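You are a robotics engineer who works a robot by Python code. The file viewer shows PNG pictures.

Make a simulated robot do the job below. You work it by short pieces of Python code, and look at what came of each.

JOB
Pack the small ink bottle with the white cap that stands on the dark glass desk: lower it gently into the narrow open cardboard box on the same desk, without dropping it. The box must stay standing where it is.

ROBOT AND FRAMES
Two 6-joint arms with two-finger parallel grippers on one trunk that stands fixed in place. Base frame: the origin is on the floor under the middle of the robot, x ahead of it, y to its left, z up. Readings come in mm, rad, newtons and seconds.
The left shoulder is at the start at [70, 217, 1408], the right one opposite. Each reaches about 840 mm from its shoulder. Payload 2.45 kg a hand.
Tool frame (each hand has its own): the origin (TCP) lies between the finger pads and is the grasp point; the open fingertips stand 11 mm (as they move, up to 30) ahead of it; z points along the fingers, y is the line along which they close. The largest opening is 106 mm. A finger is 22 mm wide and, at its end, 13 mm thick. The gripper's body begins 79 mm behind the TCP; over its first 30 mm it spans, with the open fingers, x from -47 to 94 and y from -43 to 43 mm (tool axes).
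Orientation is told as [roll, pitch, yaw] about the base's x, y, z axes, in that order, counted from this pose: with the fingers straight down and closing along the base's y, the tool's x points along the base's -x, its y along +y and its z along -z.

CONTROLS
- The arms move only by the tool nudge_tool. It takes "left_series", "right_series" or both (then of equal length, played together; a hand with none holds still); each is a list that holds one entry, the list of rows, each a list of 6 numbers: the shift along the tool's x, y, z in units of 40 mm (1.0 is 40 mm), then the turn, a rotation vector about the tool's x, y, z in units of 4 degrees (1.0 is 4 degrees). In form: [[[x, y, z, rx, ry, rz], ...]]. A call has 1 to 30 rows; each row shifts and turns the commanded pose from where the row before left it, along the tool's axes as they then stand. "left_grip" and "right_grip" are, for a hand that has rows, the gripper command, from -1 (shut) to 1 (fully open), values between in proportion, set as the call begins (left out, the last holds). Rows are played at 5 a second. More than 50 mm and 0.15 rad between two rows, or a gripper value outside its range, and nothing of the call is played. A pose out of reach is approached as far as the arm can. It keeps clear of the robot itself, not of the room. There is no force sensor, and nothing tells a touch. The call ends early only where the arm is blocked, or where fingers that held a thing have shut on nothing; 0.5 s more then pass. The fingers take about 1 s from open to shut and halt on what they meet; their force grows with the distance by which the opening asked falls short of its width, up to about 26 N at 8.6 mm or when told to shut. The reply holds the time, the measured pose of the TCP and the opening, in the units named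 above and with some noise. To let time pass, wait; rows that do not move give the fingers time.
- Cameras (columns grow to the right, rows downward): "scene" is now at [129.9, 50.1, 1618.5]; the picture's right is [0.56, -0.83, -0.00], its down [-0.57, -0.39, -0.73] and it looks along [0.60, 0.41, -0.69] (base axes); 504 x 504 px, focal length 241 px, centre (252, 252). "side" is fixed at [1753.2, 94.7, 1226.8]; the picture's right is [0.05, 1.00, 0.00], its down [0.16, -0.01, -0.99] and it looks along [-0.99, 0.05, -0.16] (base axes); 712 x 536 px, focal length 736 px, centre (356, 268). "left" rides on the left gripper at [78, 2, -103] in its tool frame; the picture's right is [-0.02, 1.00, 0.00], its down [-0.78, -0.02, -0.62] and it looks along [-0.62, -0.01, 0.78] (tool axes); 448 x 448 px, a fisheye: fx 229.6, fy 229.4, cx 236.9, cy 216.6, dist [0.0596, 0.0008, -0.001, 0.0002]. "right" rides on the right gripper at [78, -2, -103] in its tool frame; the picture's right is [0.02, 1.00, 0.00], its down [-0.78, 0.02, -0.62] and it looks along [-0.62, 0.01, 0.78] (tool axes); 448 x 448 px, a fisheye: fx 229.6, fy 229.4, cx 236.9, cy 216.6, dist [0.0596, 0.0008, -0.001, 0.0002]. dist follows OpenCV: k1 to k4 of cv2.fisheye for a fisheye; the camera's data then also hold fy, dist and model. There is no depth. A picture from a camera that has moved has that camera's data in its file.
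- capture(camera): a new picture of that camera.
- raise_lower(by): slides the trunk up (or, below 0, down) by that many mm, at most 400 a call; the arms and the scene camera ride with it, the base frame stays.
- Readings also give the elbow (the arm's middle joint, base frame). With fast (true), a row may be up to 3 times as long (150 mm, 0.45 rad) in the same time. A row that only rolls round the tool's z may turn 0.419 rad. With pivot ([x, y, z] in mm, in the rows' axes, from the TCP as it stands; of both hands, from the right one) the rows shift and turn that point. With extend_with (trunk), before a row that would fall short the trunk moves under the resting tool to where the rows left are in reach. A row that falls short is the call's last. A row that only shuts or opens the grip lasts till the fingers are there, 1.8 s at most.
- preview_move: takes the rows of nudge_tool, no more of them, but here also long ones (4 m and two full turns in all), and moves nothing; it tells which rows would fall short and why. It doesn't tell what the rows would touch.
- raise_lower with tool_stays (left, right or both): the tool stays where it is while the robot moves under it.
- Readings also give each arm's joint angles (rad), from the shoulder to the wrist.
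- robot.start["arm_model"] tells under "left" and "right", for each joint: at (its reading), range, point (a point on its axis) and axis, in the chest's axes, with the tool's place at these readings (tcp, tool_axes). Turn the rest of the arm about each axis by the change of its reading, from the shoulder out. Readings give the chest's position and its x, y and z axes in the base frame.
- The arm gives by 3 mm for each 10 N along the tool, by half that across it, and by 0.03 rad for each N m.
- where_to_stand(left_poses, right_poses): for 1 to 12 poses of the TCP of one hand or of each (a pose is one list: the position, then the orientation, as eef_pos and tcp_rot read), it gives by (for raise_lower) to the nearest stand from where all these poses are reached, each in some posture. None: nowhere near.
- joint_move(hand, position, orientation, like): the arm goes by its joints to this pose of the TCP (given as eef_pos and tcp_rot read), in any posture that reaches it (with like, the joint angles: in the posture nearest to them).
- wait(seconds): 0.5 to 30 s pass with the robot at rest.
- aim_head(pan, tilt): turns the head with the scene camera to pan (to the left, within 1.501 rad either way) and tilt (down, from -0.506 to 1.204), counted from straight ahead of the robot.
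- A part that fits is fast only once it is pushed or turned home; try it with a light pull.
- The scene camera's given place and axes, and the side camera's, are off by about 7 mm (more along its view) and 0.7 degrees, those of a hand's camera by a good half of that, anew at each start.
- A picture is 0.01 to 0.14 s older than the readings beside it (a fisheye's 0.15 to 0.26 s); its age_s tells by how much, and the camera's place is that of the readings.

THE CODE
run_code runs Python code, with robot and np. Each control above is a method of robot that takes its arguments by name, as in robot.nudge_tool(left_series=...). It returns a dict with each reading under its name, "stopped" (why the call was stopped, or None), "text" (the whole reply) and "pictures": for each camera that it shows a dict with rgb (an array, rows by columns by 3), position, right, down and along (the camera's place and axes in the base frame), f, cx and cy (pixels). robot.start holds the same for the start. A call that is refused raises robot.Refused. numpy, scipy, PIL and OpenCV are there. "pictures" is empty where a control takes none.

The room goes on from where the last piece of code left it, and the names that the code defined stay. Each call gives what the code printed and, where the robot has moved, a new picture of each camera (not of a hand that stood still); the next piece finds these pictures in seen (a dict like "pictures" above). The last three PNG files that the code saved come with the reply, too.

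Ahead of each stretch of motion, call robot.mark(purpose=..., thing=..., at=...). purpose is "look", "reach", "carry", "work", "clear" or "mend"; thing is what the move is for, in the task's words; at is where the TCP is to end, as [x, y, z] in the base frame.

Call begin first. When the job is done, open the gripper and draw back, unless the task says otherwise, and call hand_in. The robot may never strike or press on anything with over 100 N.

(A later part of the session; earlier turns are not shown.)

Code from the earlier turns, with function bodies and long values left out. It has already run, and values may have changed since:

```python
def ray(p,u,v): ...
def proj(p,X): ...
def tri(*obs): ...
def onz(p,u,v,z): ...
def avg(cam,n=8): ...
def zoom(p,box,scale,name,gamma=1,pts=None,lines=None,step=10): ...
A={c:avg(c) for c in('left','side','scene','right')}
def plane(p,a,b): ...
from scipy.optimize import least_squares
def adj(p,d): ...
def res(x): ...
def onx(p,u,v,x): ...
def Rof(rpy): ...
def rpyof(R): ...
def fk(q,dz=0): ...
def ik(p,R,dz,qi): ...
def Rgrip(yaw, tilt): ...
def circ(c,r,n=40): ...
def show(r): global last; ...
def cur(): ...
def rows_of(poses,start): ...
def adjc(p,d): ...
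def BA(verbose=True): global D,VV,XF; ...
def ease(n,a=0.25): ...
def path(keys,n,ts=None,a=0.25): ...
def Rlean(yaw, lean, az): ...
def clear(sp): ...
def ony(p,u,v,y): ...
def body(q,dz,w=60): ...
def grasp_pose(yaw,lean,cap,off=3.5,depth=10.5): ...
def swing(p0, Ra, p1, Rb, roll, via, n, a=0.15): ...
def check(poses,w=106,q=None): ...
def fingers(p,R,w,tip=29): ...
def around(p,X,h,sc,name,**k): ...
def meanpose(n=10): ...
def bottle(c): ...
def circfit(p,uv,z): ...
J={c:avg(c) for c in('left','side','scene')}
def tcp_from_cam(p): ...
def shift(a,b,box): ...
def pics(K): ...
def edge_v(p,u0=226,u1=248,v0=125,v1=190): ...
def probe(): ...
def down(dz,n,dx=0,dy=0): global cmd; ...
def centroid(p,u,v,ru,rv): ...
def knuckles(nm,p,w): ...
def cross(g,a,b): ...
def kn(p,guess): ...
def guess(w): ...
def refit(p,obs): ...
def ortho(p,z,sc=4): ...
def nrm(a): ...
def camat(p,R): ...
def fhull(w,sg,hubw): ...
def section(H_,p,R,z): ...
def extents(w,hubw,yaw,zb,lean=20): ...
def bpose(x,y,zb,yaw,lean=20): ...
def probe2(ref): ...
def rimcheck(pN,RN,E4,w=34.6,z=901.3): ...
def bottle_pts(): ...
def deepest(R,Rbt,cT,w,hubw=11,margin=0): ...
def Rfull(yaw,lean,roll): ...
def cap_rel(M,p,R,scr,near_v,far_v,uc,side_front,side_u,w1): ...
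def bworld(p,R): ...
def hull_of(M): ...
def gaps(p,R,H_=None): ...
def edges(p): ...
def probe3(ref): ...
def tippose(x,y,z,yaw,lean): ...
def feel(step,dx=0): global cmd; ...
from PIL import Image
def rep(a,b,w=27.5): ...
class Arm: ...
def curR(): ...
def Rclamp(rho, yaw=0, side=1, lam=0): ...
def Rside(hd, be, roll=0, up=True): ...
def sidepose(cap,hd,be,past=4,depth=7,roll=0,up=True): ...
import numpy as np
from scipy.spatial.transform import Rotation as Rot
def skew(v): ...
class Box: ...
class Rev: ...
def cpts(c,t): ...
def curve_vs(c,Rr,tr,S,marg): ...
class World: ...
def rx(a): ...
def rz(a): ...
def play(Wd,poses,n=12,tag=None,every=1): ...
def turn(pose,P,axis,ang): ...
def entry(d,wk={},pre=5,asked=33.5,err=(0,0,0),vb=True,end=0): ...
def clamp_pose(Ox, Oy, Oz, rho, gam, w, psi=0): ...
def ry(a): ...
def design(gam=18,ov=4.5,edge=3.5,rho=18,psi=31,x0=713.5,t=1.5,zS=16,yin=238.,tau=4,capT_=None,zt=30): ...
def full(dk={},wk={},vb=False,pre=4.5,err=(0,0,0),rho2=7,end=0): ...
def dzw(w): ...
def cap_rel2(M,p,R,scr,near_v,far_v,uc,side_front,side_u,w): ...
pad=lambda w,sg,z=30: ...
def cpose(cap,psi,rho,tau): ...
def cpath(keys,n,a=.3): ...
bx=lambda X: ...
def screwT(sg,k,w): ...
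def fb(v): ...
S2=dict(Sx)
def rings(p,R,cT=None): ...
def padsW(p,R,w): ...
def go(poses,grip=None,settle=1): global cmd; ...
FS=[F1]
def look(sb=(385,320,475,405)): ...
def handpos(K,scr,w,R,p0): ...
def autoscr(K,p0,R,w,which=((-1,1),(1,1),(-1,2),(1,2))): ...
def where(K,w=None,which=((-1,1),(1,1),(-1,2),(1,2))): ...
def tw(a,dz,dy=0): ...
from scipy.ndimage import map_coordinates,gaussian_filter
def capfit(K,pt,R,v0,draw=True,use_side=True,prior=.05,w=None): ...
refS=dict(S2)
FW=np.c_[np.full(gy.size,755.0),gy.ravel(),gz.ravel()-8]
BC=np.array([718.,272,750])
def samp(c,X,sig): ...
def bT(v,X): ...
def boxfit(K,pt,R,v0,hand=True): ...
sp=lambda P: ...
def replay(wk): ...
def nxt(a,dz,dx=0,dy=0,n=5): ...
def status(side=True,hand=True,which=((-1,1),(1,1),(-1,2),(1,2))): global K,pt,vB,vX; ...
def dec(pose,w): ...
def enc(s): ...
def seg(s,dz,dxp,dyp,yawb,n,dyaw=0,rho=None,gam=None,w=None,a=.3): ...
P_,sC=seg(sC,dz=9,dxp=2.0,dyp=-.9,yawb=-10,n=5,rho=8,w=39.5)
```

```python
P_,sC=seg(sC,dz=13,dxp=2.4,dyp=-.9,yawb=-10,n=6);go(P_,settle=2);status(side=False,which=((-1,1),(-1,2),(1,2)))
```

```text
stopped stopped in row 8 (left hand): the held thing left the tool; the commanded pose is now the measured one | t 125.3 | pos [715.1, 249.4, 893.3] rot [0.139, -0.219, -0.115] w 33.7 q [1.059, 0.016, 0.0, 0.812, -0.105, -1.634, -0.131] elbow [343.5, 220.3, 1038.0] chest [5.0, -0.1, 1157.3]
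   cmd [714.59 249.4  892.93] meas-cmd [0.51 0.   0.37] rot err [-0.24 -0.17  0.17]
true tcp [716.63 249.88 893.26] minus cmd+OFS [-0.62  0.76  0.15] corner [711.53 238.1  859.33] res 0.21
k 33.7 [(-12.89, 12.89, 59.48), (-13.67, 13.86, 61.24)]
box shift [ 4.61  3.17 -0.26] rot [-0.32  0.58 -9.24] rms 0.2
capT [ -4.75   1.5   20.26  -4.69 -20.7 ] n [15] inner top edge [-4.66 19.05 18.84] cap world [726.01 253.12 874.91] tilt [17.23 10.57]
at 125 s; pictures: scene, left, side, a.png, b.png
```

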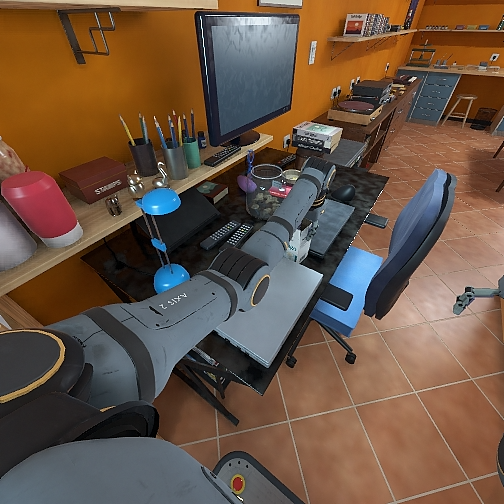

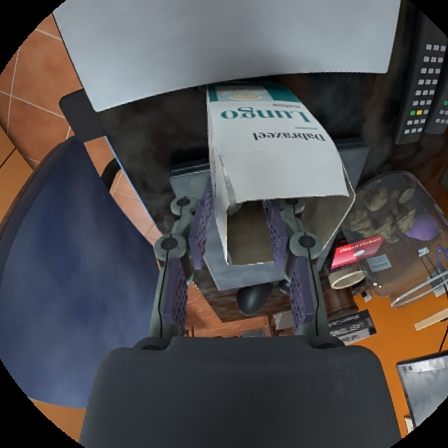

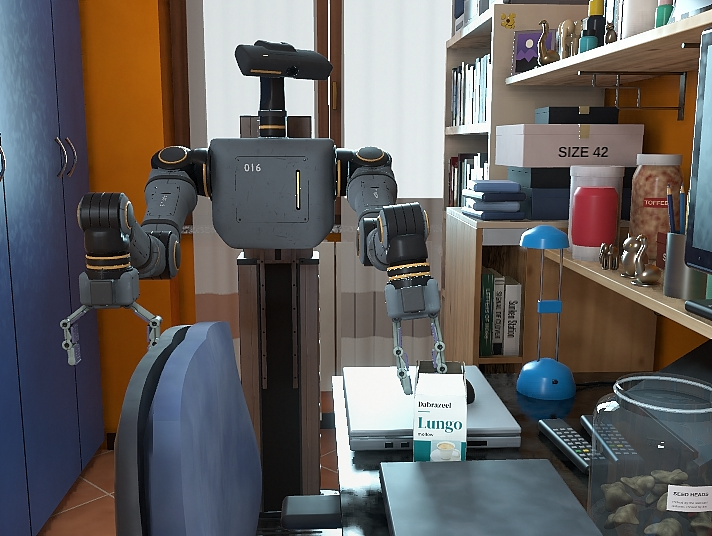

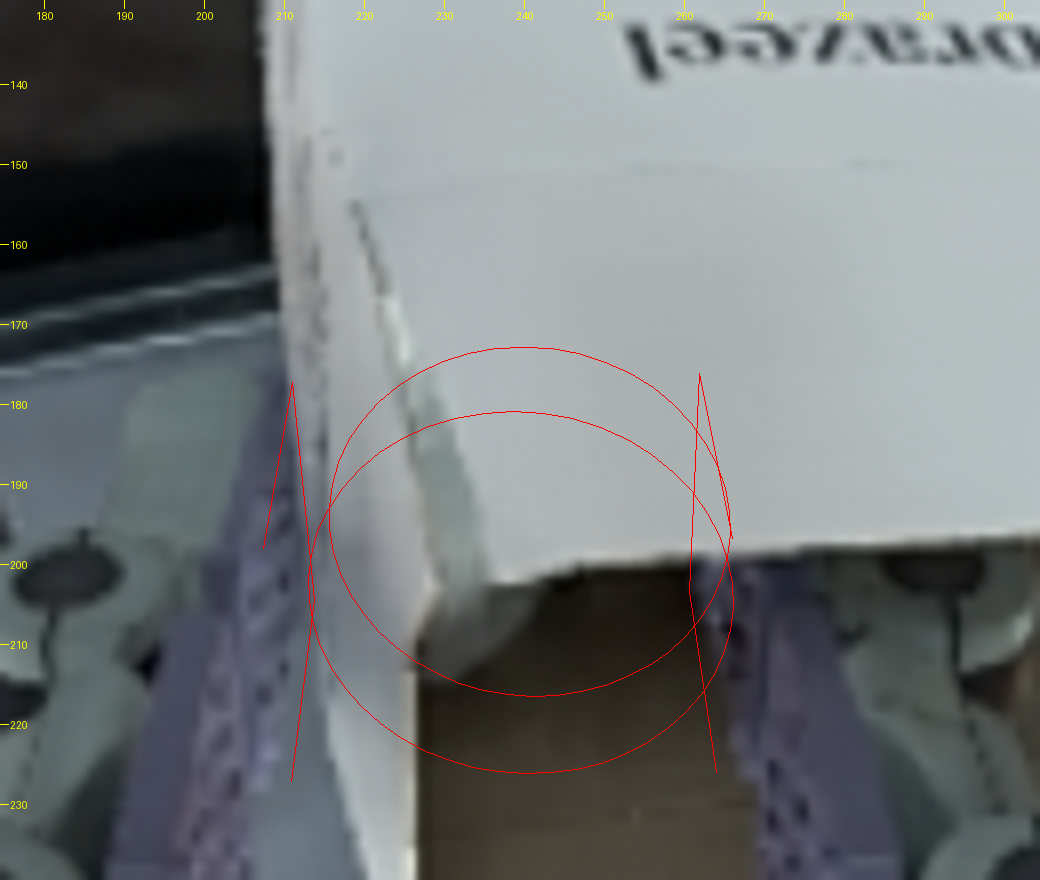

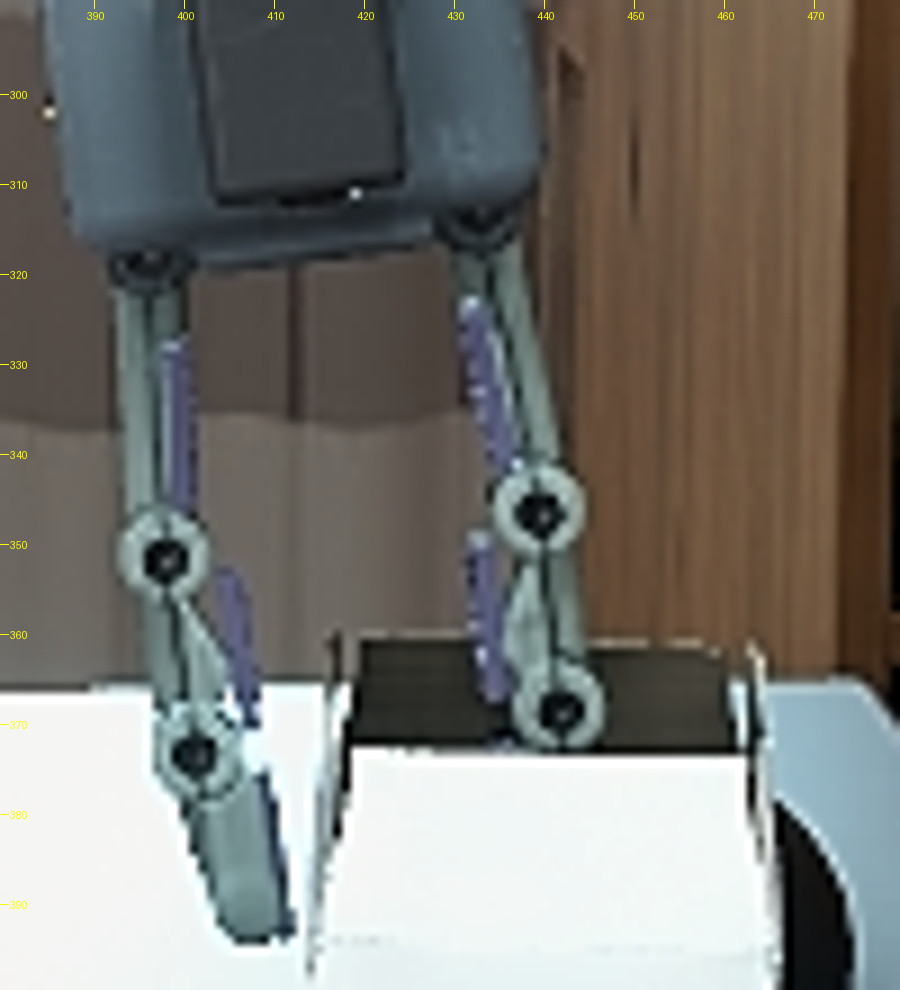

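```python
cmd=cur()
K={c:avg(c,12) for c in('side','left','scene')};FS.append(K)
zoom(K['left'],(190,170,365,285),6,'a.png',0.5)
def planar(Kside,v0):
    Sm=dict(S2);Sm['rgb']=Kside['rgb'];v=np.array(v0,float);nz=lambda a:(a-a.mean())/a.std()
    for sig in(2.5,1.5,.9):
        ref=nz(samp(refS,FW,sig)[0]);g=gaussian_filter(Sm['rgb'][...,0].astype(float),sig)
        def f(x):
            uv=proj(Sm,bT(np.array([x[0],x[1],0,0,0,x[2]]),FW));return nz(map_coordinates(g,[uv[:,1],uv[:,0]],order=1))-ref
        v=least_squares(f,v,jac='3-point',loss='soft_l1',f_scale=.5).x
    return v
print('start',planar(A['side'],[0.1,0.1,0.1]),planar(J['side'],[0.1,0.1,0.1]),'now',planar(K['side'],[4,3,-9]))
zoom(A['side'],(385,345,485,475),7,'b.png',1.2);zoom(K['side'],(385,345,485,475),7,'c.png',1.2)
```

```text
start [ 1.73 -3.43  0.63] [ 1.73 -3.42  0.62] now [ 6.87  2.58 -8.32]
at 125 s; pictures: a.png, b.png, c.png
```

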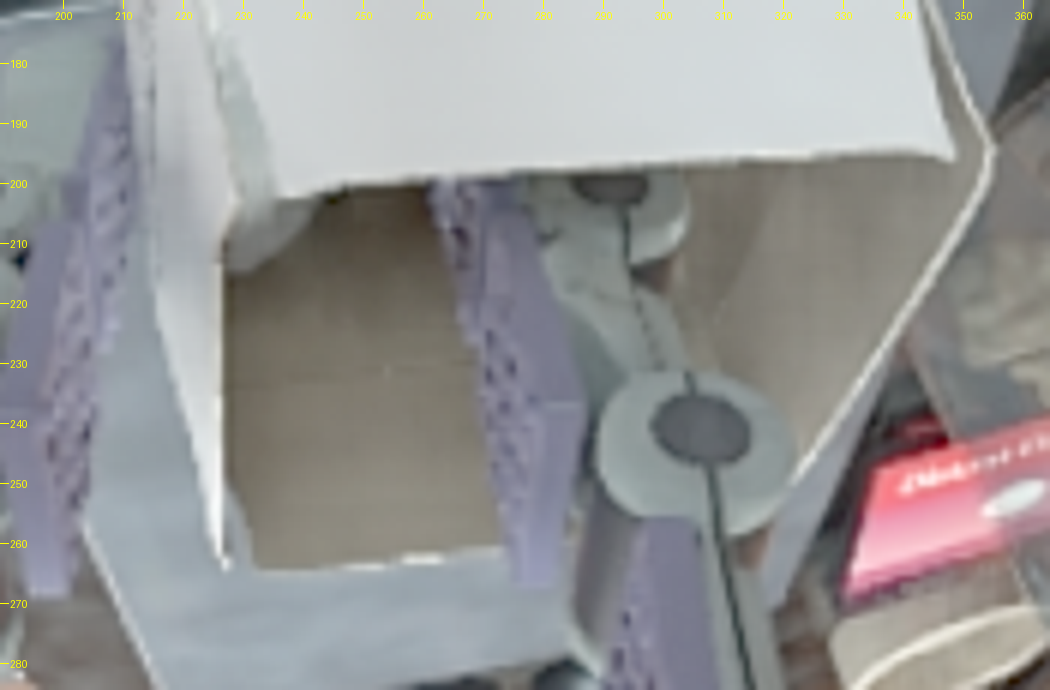

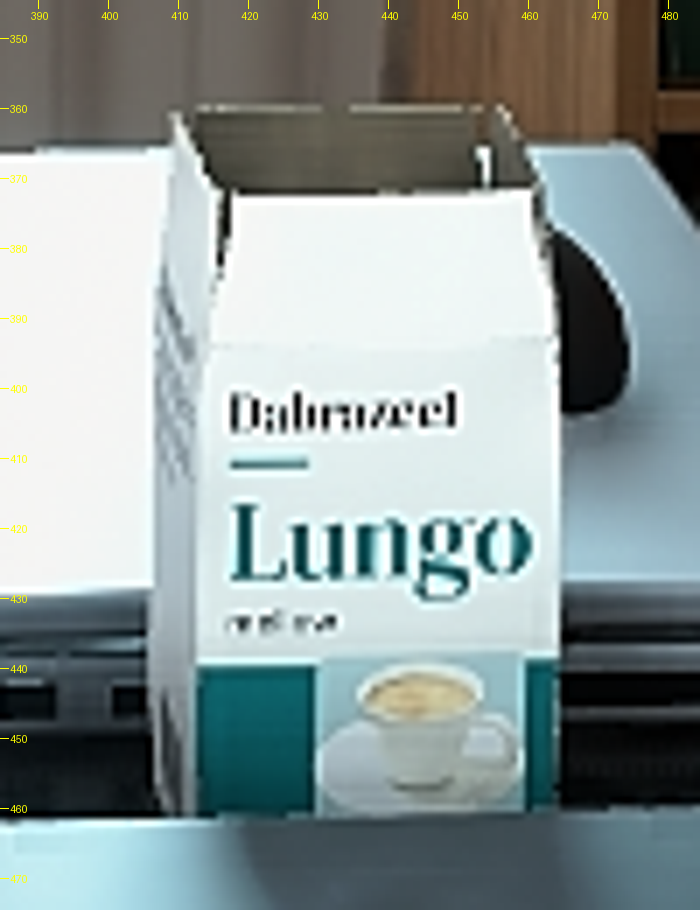

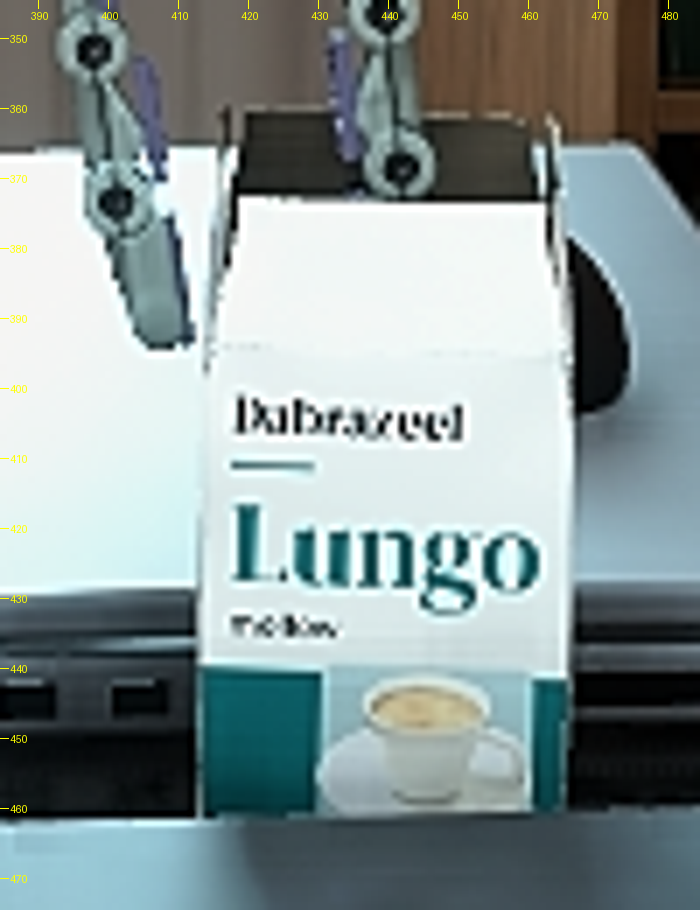

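```python
vNow=np.array([5.5,2.9,0,0,0,-8.8]);vStart=np.array([1.0,-3.4,0,0,0,.6])
ptN=where(K,which=((-1,1),(-1,2),(1,2)));OF2=ptN-cmd[0];print(OF2)
def wallpose(v,dz=0):
    R=rz(v[5])@rx(-3)@Rgrip(0,-12.5);return bT(v,np.array([[720,235.9,865.+dz]]))[0]-R@[0,0,29]-OF2,R
def lerp(a,b,n,aa=.35):
    rv=Rot.from_matrix(b[1]@a[1].T).as_rotvec();return [(a[0]+(b[0]-a[0])*t,Rot.from_rotvec(rv*t).as_matrix()@a[1]) for t in ease(n,aa)]
P_=lerp(cmd,wallpose(vNow),5)
for p_,R_ in P_:
    Q=np.array([p_+R_@[x,sg*16.7,z] for sg in(-1,1) for x in(-11,11) for z in(30,-8)]);Qb=(Q-BC-vNow[:3])@rz(vNow[5])+BC;print(Qb[:4,1].max().round(1),Qb[4:,1].min().round(1))
robot.mark(purpose='mend',thing='narrow open cardboard box',at=[float(x) for x in wallpose(vStart)[0]])
go(P_,settle=1)
K={c:avg(c,12) for c in('side','left')};print('box',planar(K['side'],[5,3,-9]))
zoom(K['left'],(170,150,345,290),6,'a.png',0.7);zoom(K['side'],(370,310,480,470),6,'b.png',1.2)
```

```text
true tcp [716.63 249.88 893.26] minus cmd+OFS [-1.13  0.75 -0.22] corner [711.52 238.1  859.33] res 0.21
[ 1.53  0.48 -0.04]
232.5 259.9
228.5 258.1
223.8 256.1
221.2 253.0
220.5 251.7
stopped None | t 126.8 | pos [712.6, 242.3, 892.3] rot [-0.051, -0.22, -0.138] w 33.7 q [1.08, 0.077, 0.0, 0.775, 0.131, -1.648, -0.185] elbow [344.1, 242.4, 1045.1] chest [5.4, 0.6, 1157.8]
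   cmd [712.45 240.86 893.31] meas-cmd [ 0.15  1.44 -1.01] rot err [ 0.13 -0.14  0.26]
box [ 6.87  2.58 -8.31]
at 127 s; pictures: scene, left, side, a.png, b.png
```

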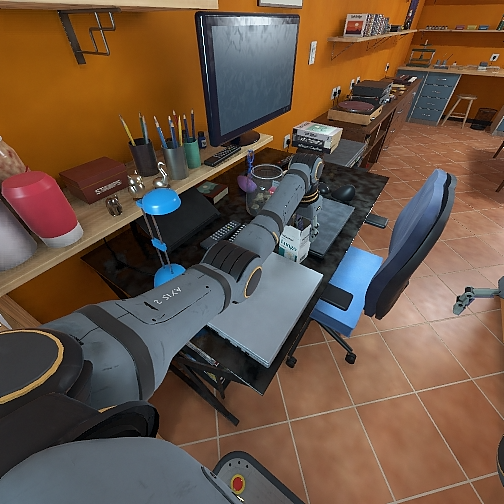

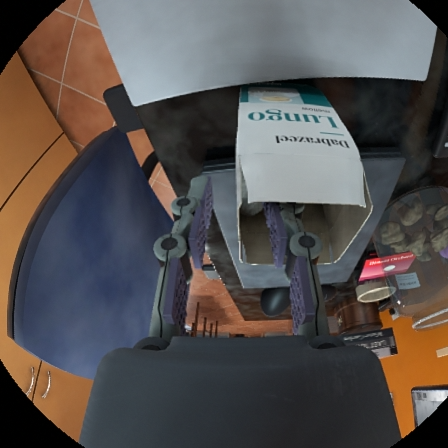

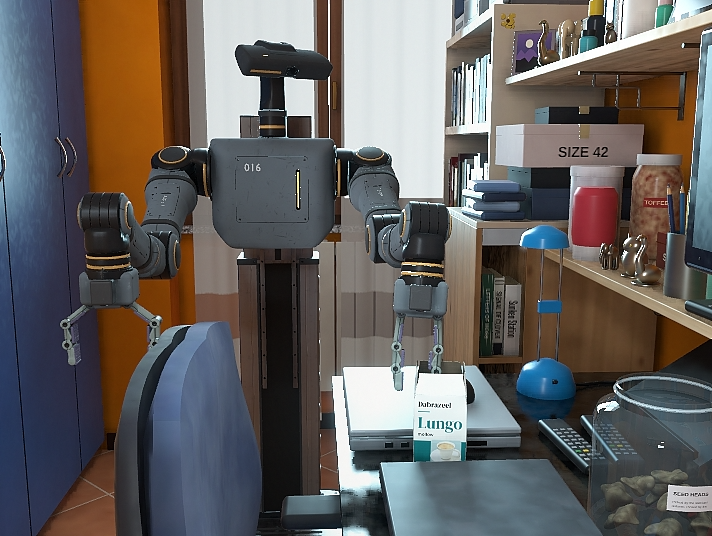

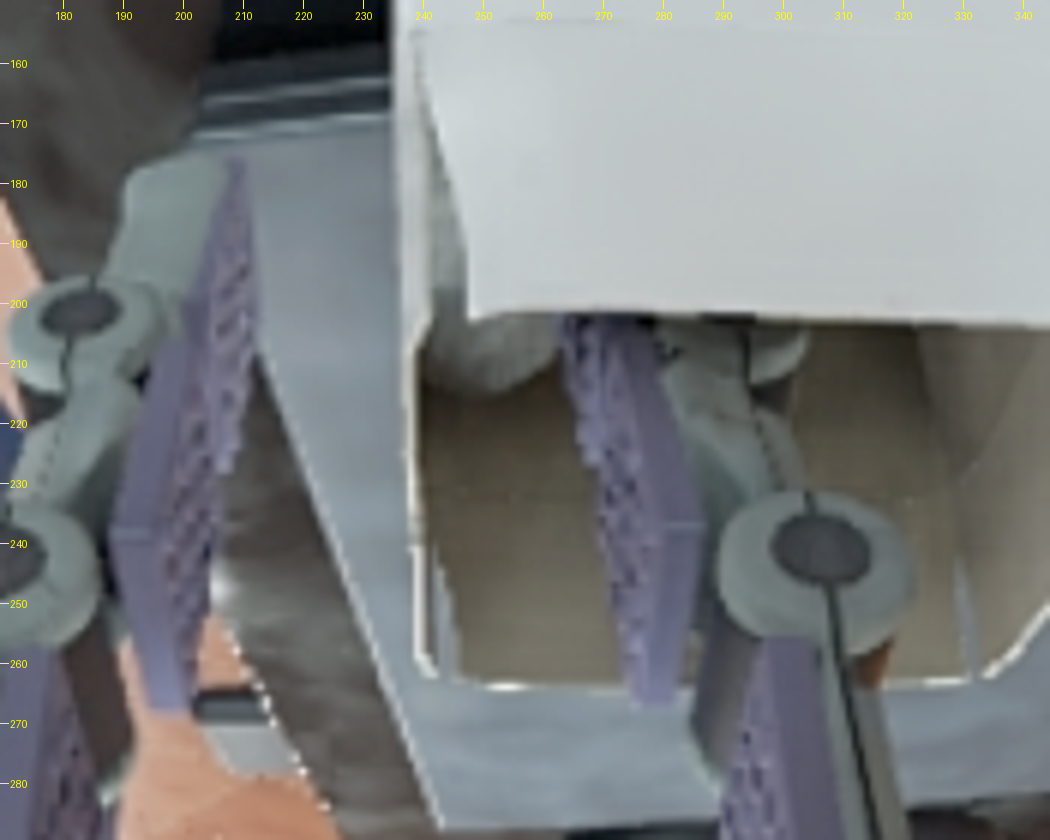

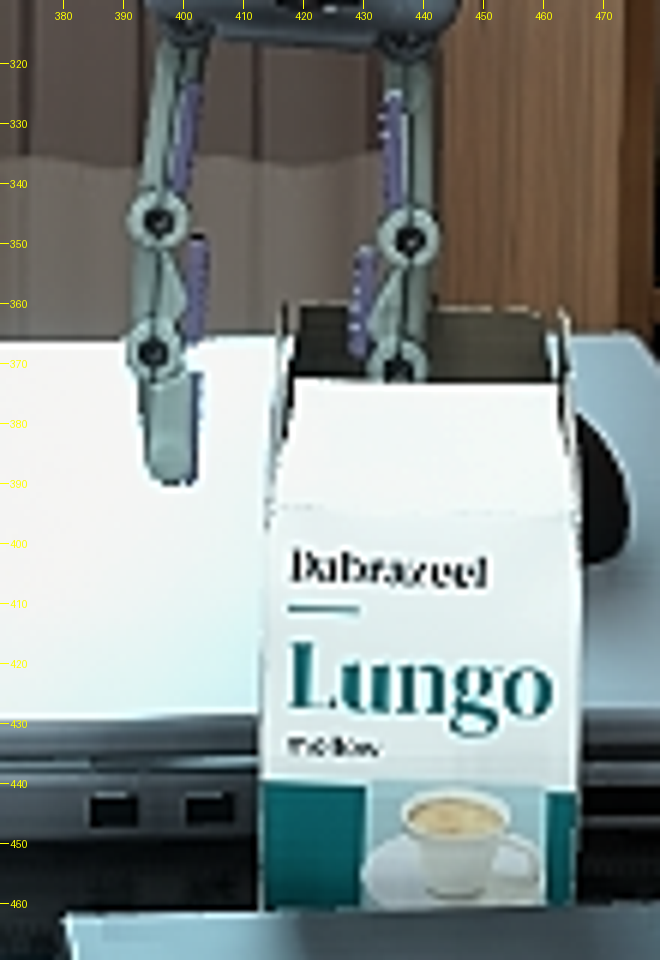

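```python
r=robot.nudge_tool(left_series=[[[0]*6]*2],left_grip=-1);show(r)
K={c:avg(c,10) for c in('side','left')};b1=planar(K['side'],[5,3,-9]);print('box',b1)
if r['stopped'] is None and abs(b1[1]-2.6)<4:
    go(lerp(cmd,wallpose(vStart,-.5),6),settle=1)
    K={c:avg(c,10) for c in('side','left')};print('box',planar(K['side'],[2,-3,0.5]))
zoom(K['side'],(370,310,480,470),6,'b.png',1.2)
```

```text
stopped None | t 128.0 | pos [712.2, 242.3, 891.8] rot [-0.053, -0.219, -0.137] w 3.8 q [1.08, 0.079, 0.0, 0.775, 0.134, -1.648, -0.185] elbow [346.4, 241.1, 1044.9] chest [5.4, 0.7, 1157.8]
box [ 6.45  2.58 -7.62]
stopped None | t 129.5 | pos [713.8, 235.2, 891.7] rot [-0.052, -0.22, 0.02] w 3.8 q [1.072, 0.051, 0.0, 0.792, 0.08, -1.642, -0.012] elbow [345.1, 230.1, 1040.3] chest [4.9, 0.7, 1157.9]
   cmd [713.56 233.46 892.81] meas-cmd [ 0.24  1.74 -1.11] rot err [ 0.09 -0.12 -0.1 ]
box [ 1.59 -1.89  2.26]
at 130 s; pictures: scene, left, side, b.png
```

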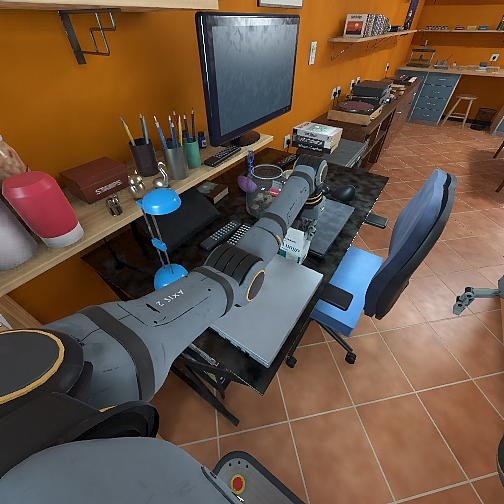

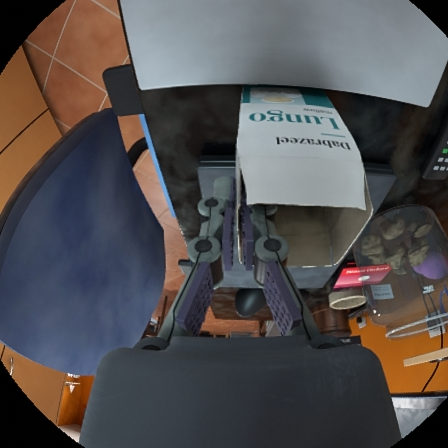

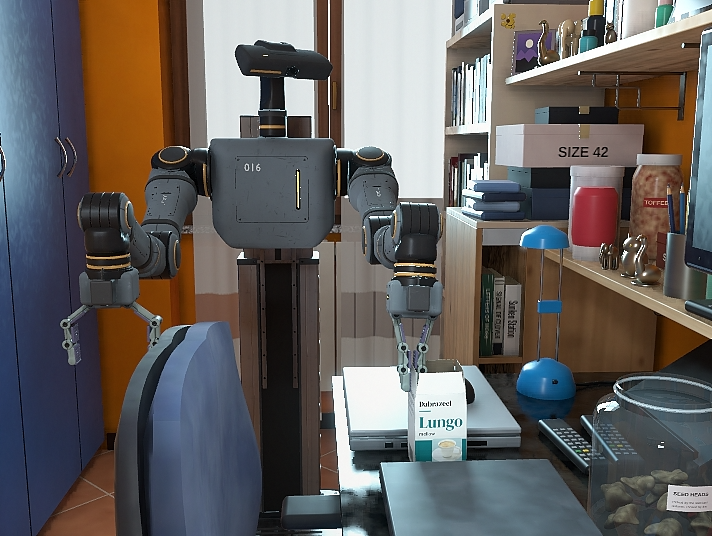

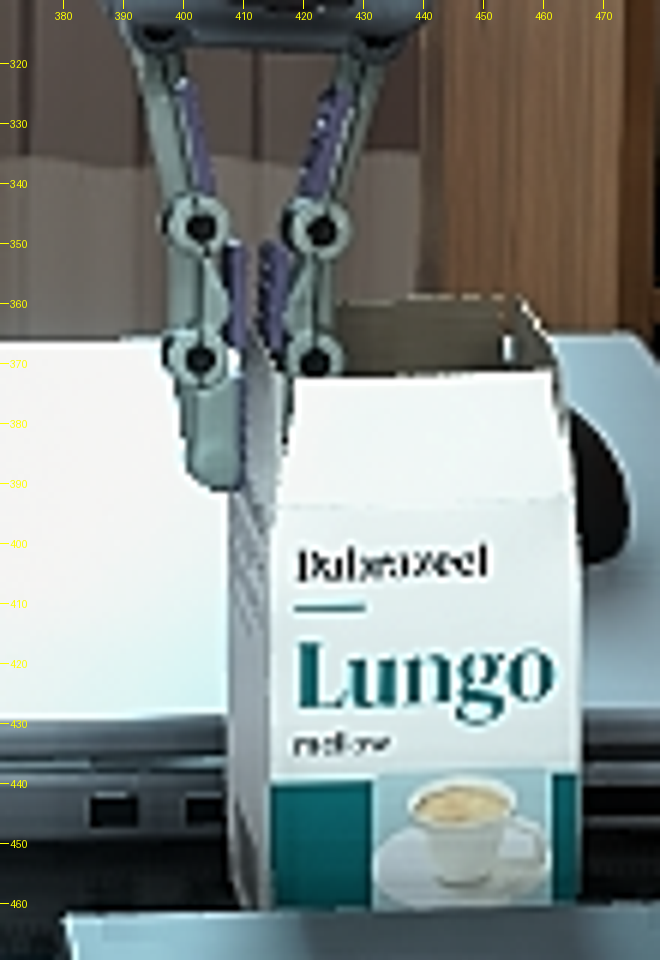

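```python
Rend=Rclamp(16,0,1,0);pend=np.array([735,196,1005.])
up=(cmd[0]+[-4,0,62],cmd[1])
P_=[]
rv=Rot.from_matrix(Rend@cmd[1].T).as_rotvec()
for t in ease(22,.2):
    z=cmd[0][2]+(pend[2]-cmd[0][2])*(1-(1-t)**3);s=np.clip((t-.16)/.84,0,1);s=s*s*(3-2*s)*.35+s*.65
    P_.append((np.r_[cmd[0][:2]+(pend-cmd[0])[:2]*s,z],Rot.from_rotvec(rv*s).as_matrix()@cmd[1]))
rows=[[0]*6]+rows_of(P_,cmd);print(np.abs(np.array(rows)).max(0));pv=robot.preview_move(left_series=[rows])['text'];print(pv);check(P_[6:],32)
for p_,R_ in P_[:9]: print(p_.round(1),np.degrees(np.linalg.norm(Rot.from_matrix(R_@cmd[1].T).as_rotvec())).round(1))
if pv.startswith('every'):
    robot.mark(purpose='clear',thing='narrow open cardboard box',at=[float(x) for x in pend])
    r=robot.nudge_tool(left_series=[rows],left_grip=32/53-1);show(r);cmd=P_[-1]
    K={c:avg(c,12) for c in('side','left')};print('box',planar(K['side'],[2,-3,0.5]))
    zoom(K['left'],(165,0,310,130),7,'a.png',0.6)
```

```text
[0.1  0.06 0.35 0.1  0.01 1.81]
every row is in reach
ikerr 0.0 q [1.32, -0.04, 0.0, 0.67, -0.02, -1.71, -1.54] {'head': 189, 'rods': 232, 'base': 318, 'shelf': 322, 'figs': 334, 'dark': 397, 'jar': 213, 'box': 23, 'cab': 175}
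[713.6 233.5 895. ] 0.0
[713.6 233.5 901.3] 0.0
[713.6 233.5 911.2] 0.0
[713.6 233.5 924.1] 0.0
[713.6 233.5 938.5] 0.0
[714.6 231.7 951. ] 4.4
[715.8 229.5 961.9] 9.6
[717.2 227.1 971.2] 15.4
[718.7 224.5 979.1] 21.8
stopped None | t 135.5 | pos [736.1, 195.6, 1004.3] rot [0.278, 0.002, -1.566] w 31.9 q [1.306, -0.038, 0.0, 0.693, -0.023, -1.717, -1.536] elbow [366.1, 205.2, 1111.8] chest [5.5, 0.4, 1157.8]
box [ 2.6  -0.67  1.21]
at 136 s; pictures: scene, left, side, a.png
```

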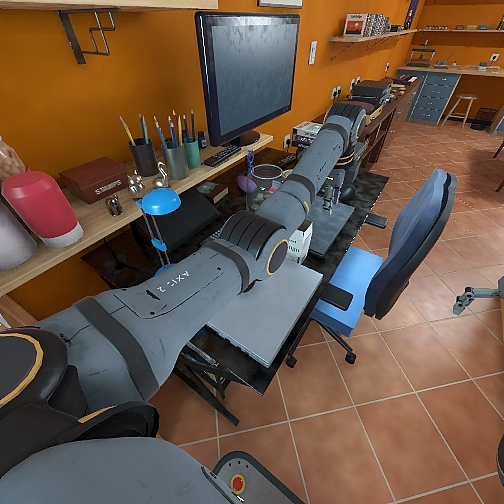

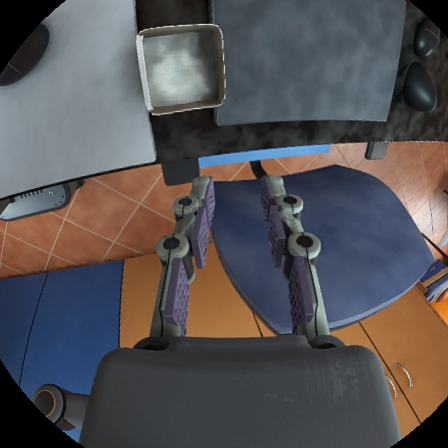

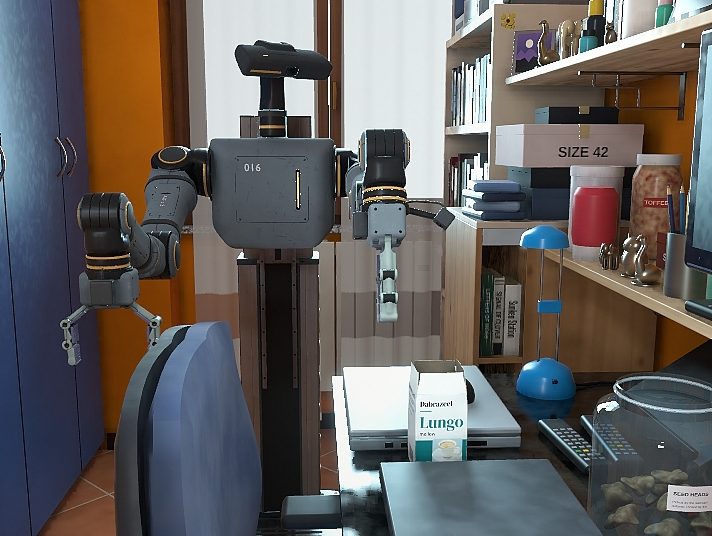

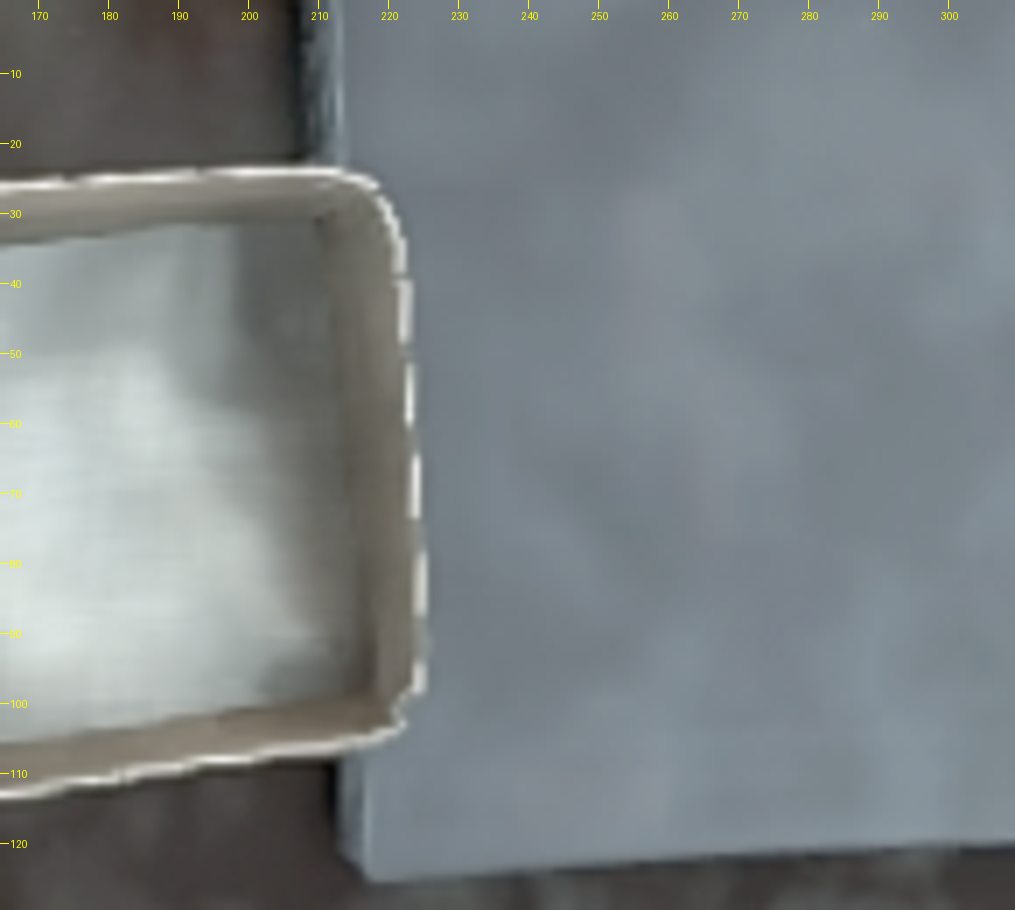

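```python
P_=lerp(cmd,(np.array([700,130,1025.]),cmd[1]),6);rows=rows_of(P_,cmd);pv=robot.preview_move(left_series=[rows])['text'];print(pv)
if pv.startswith('every'):
    robot.mark(purpose='clear',thing='narrow open cardboard box',at=[700,130,1025])
    r=robot.nudge_tool(left_series=[rows],left_grip=1);show(r);cmd=P_[-1]
K={c:avg(c,10) for c in('side','left','scene')};print('box vs start',planar(K['side'],[2,-1,1])-planar(A['side'],[.1,.1,.1]))
Image.fromarray(np.vstack([A['side']['rgb'][200:,80:],K['side']['rgb'][200:,80:]]).astype(np.uint8)).resize((1264,1344),Image.LANCZOS).save('a.png')
```

```text
every row is in reach
stopped None | t 137.5 | pos [699.7, 131.6, 1024.3] rot [0.278, 0.0, -1.573] w 106.1 q [1.199, -0.169, 0.0, 0.967, -0.108, -1.888, -1.471] elbow [352.5, 166.2, 1082.6] chest [5.4, 0.2, 1157.8]
box vs start [0.87 2.75 0.58]
at 138 s; pictures: scene, left, side, a.png
```

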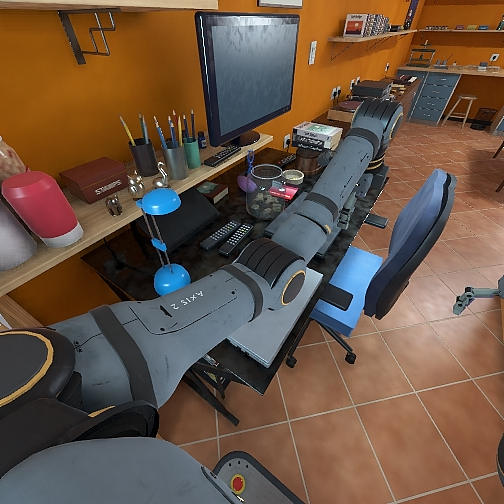

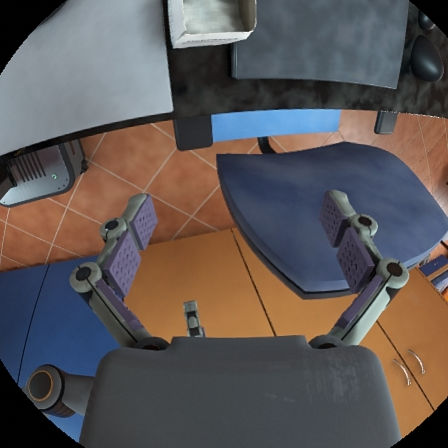

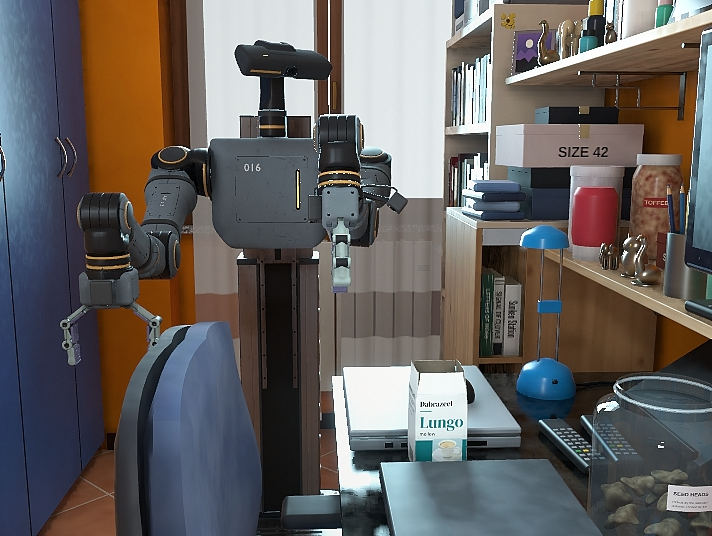

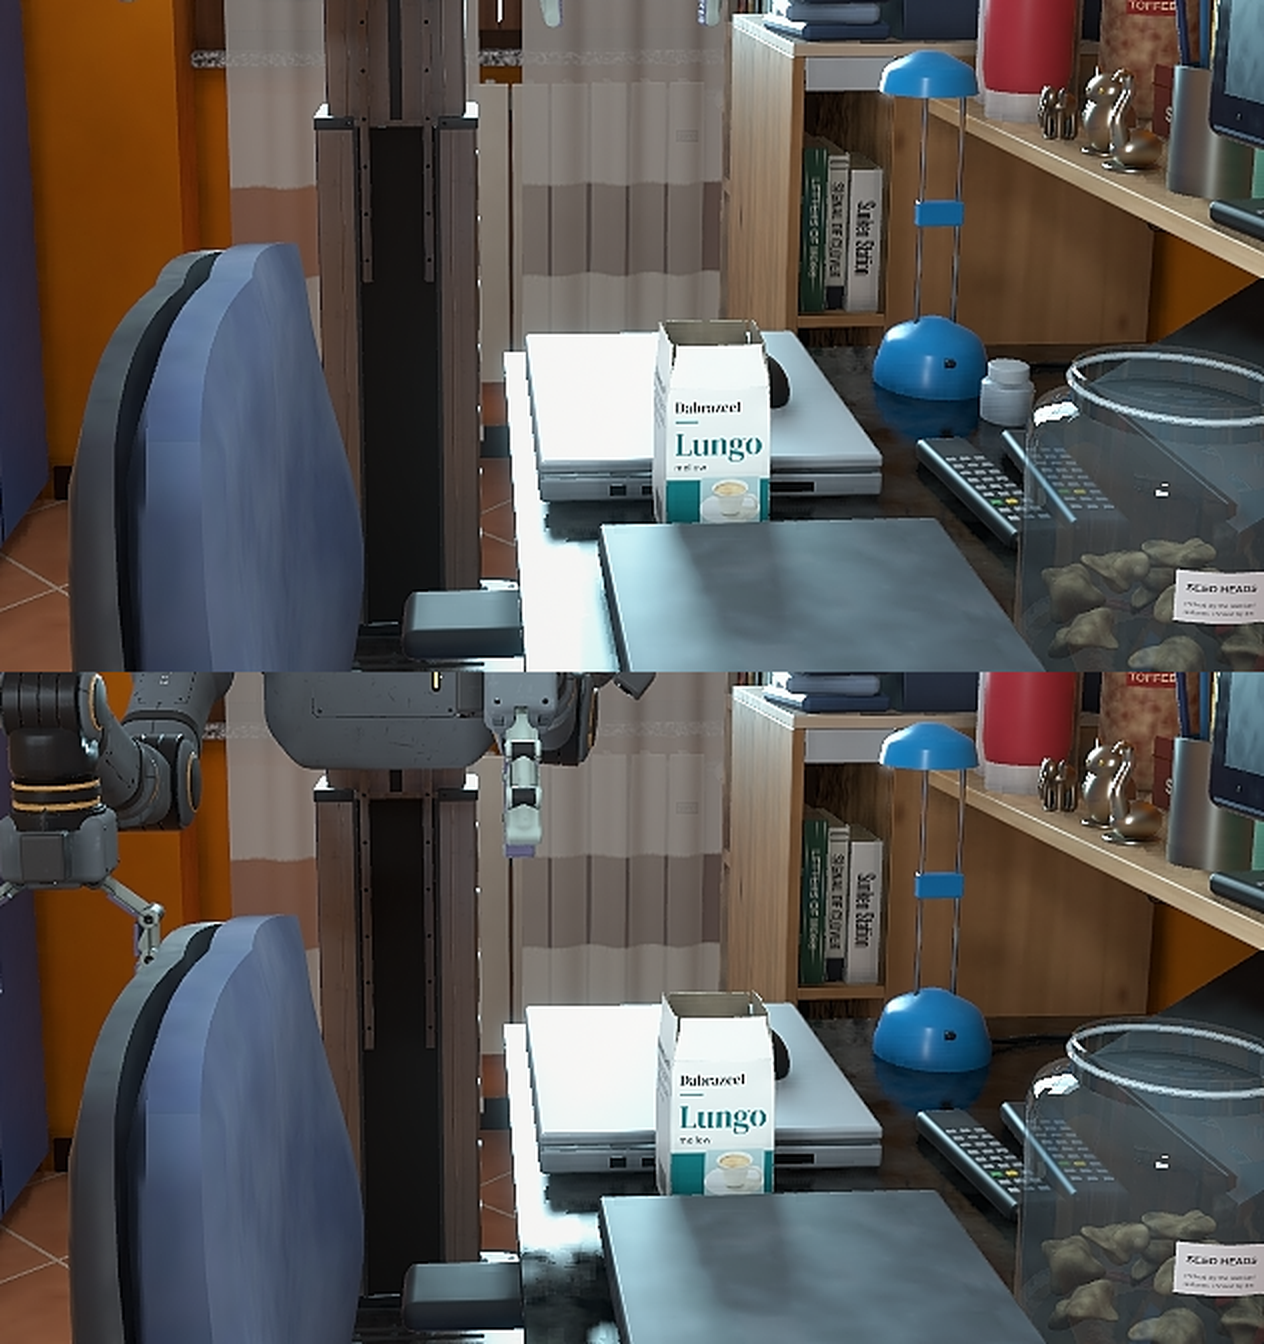

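Request:
hand_in()

```text
Handed in.
```

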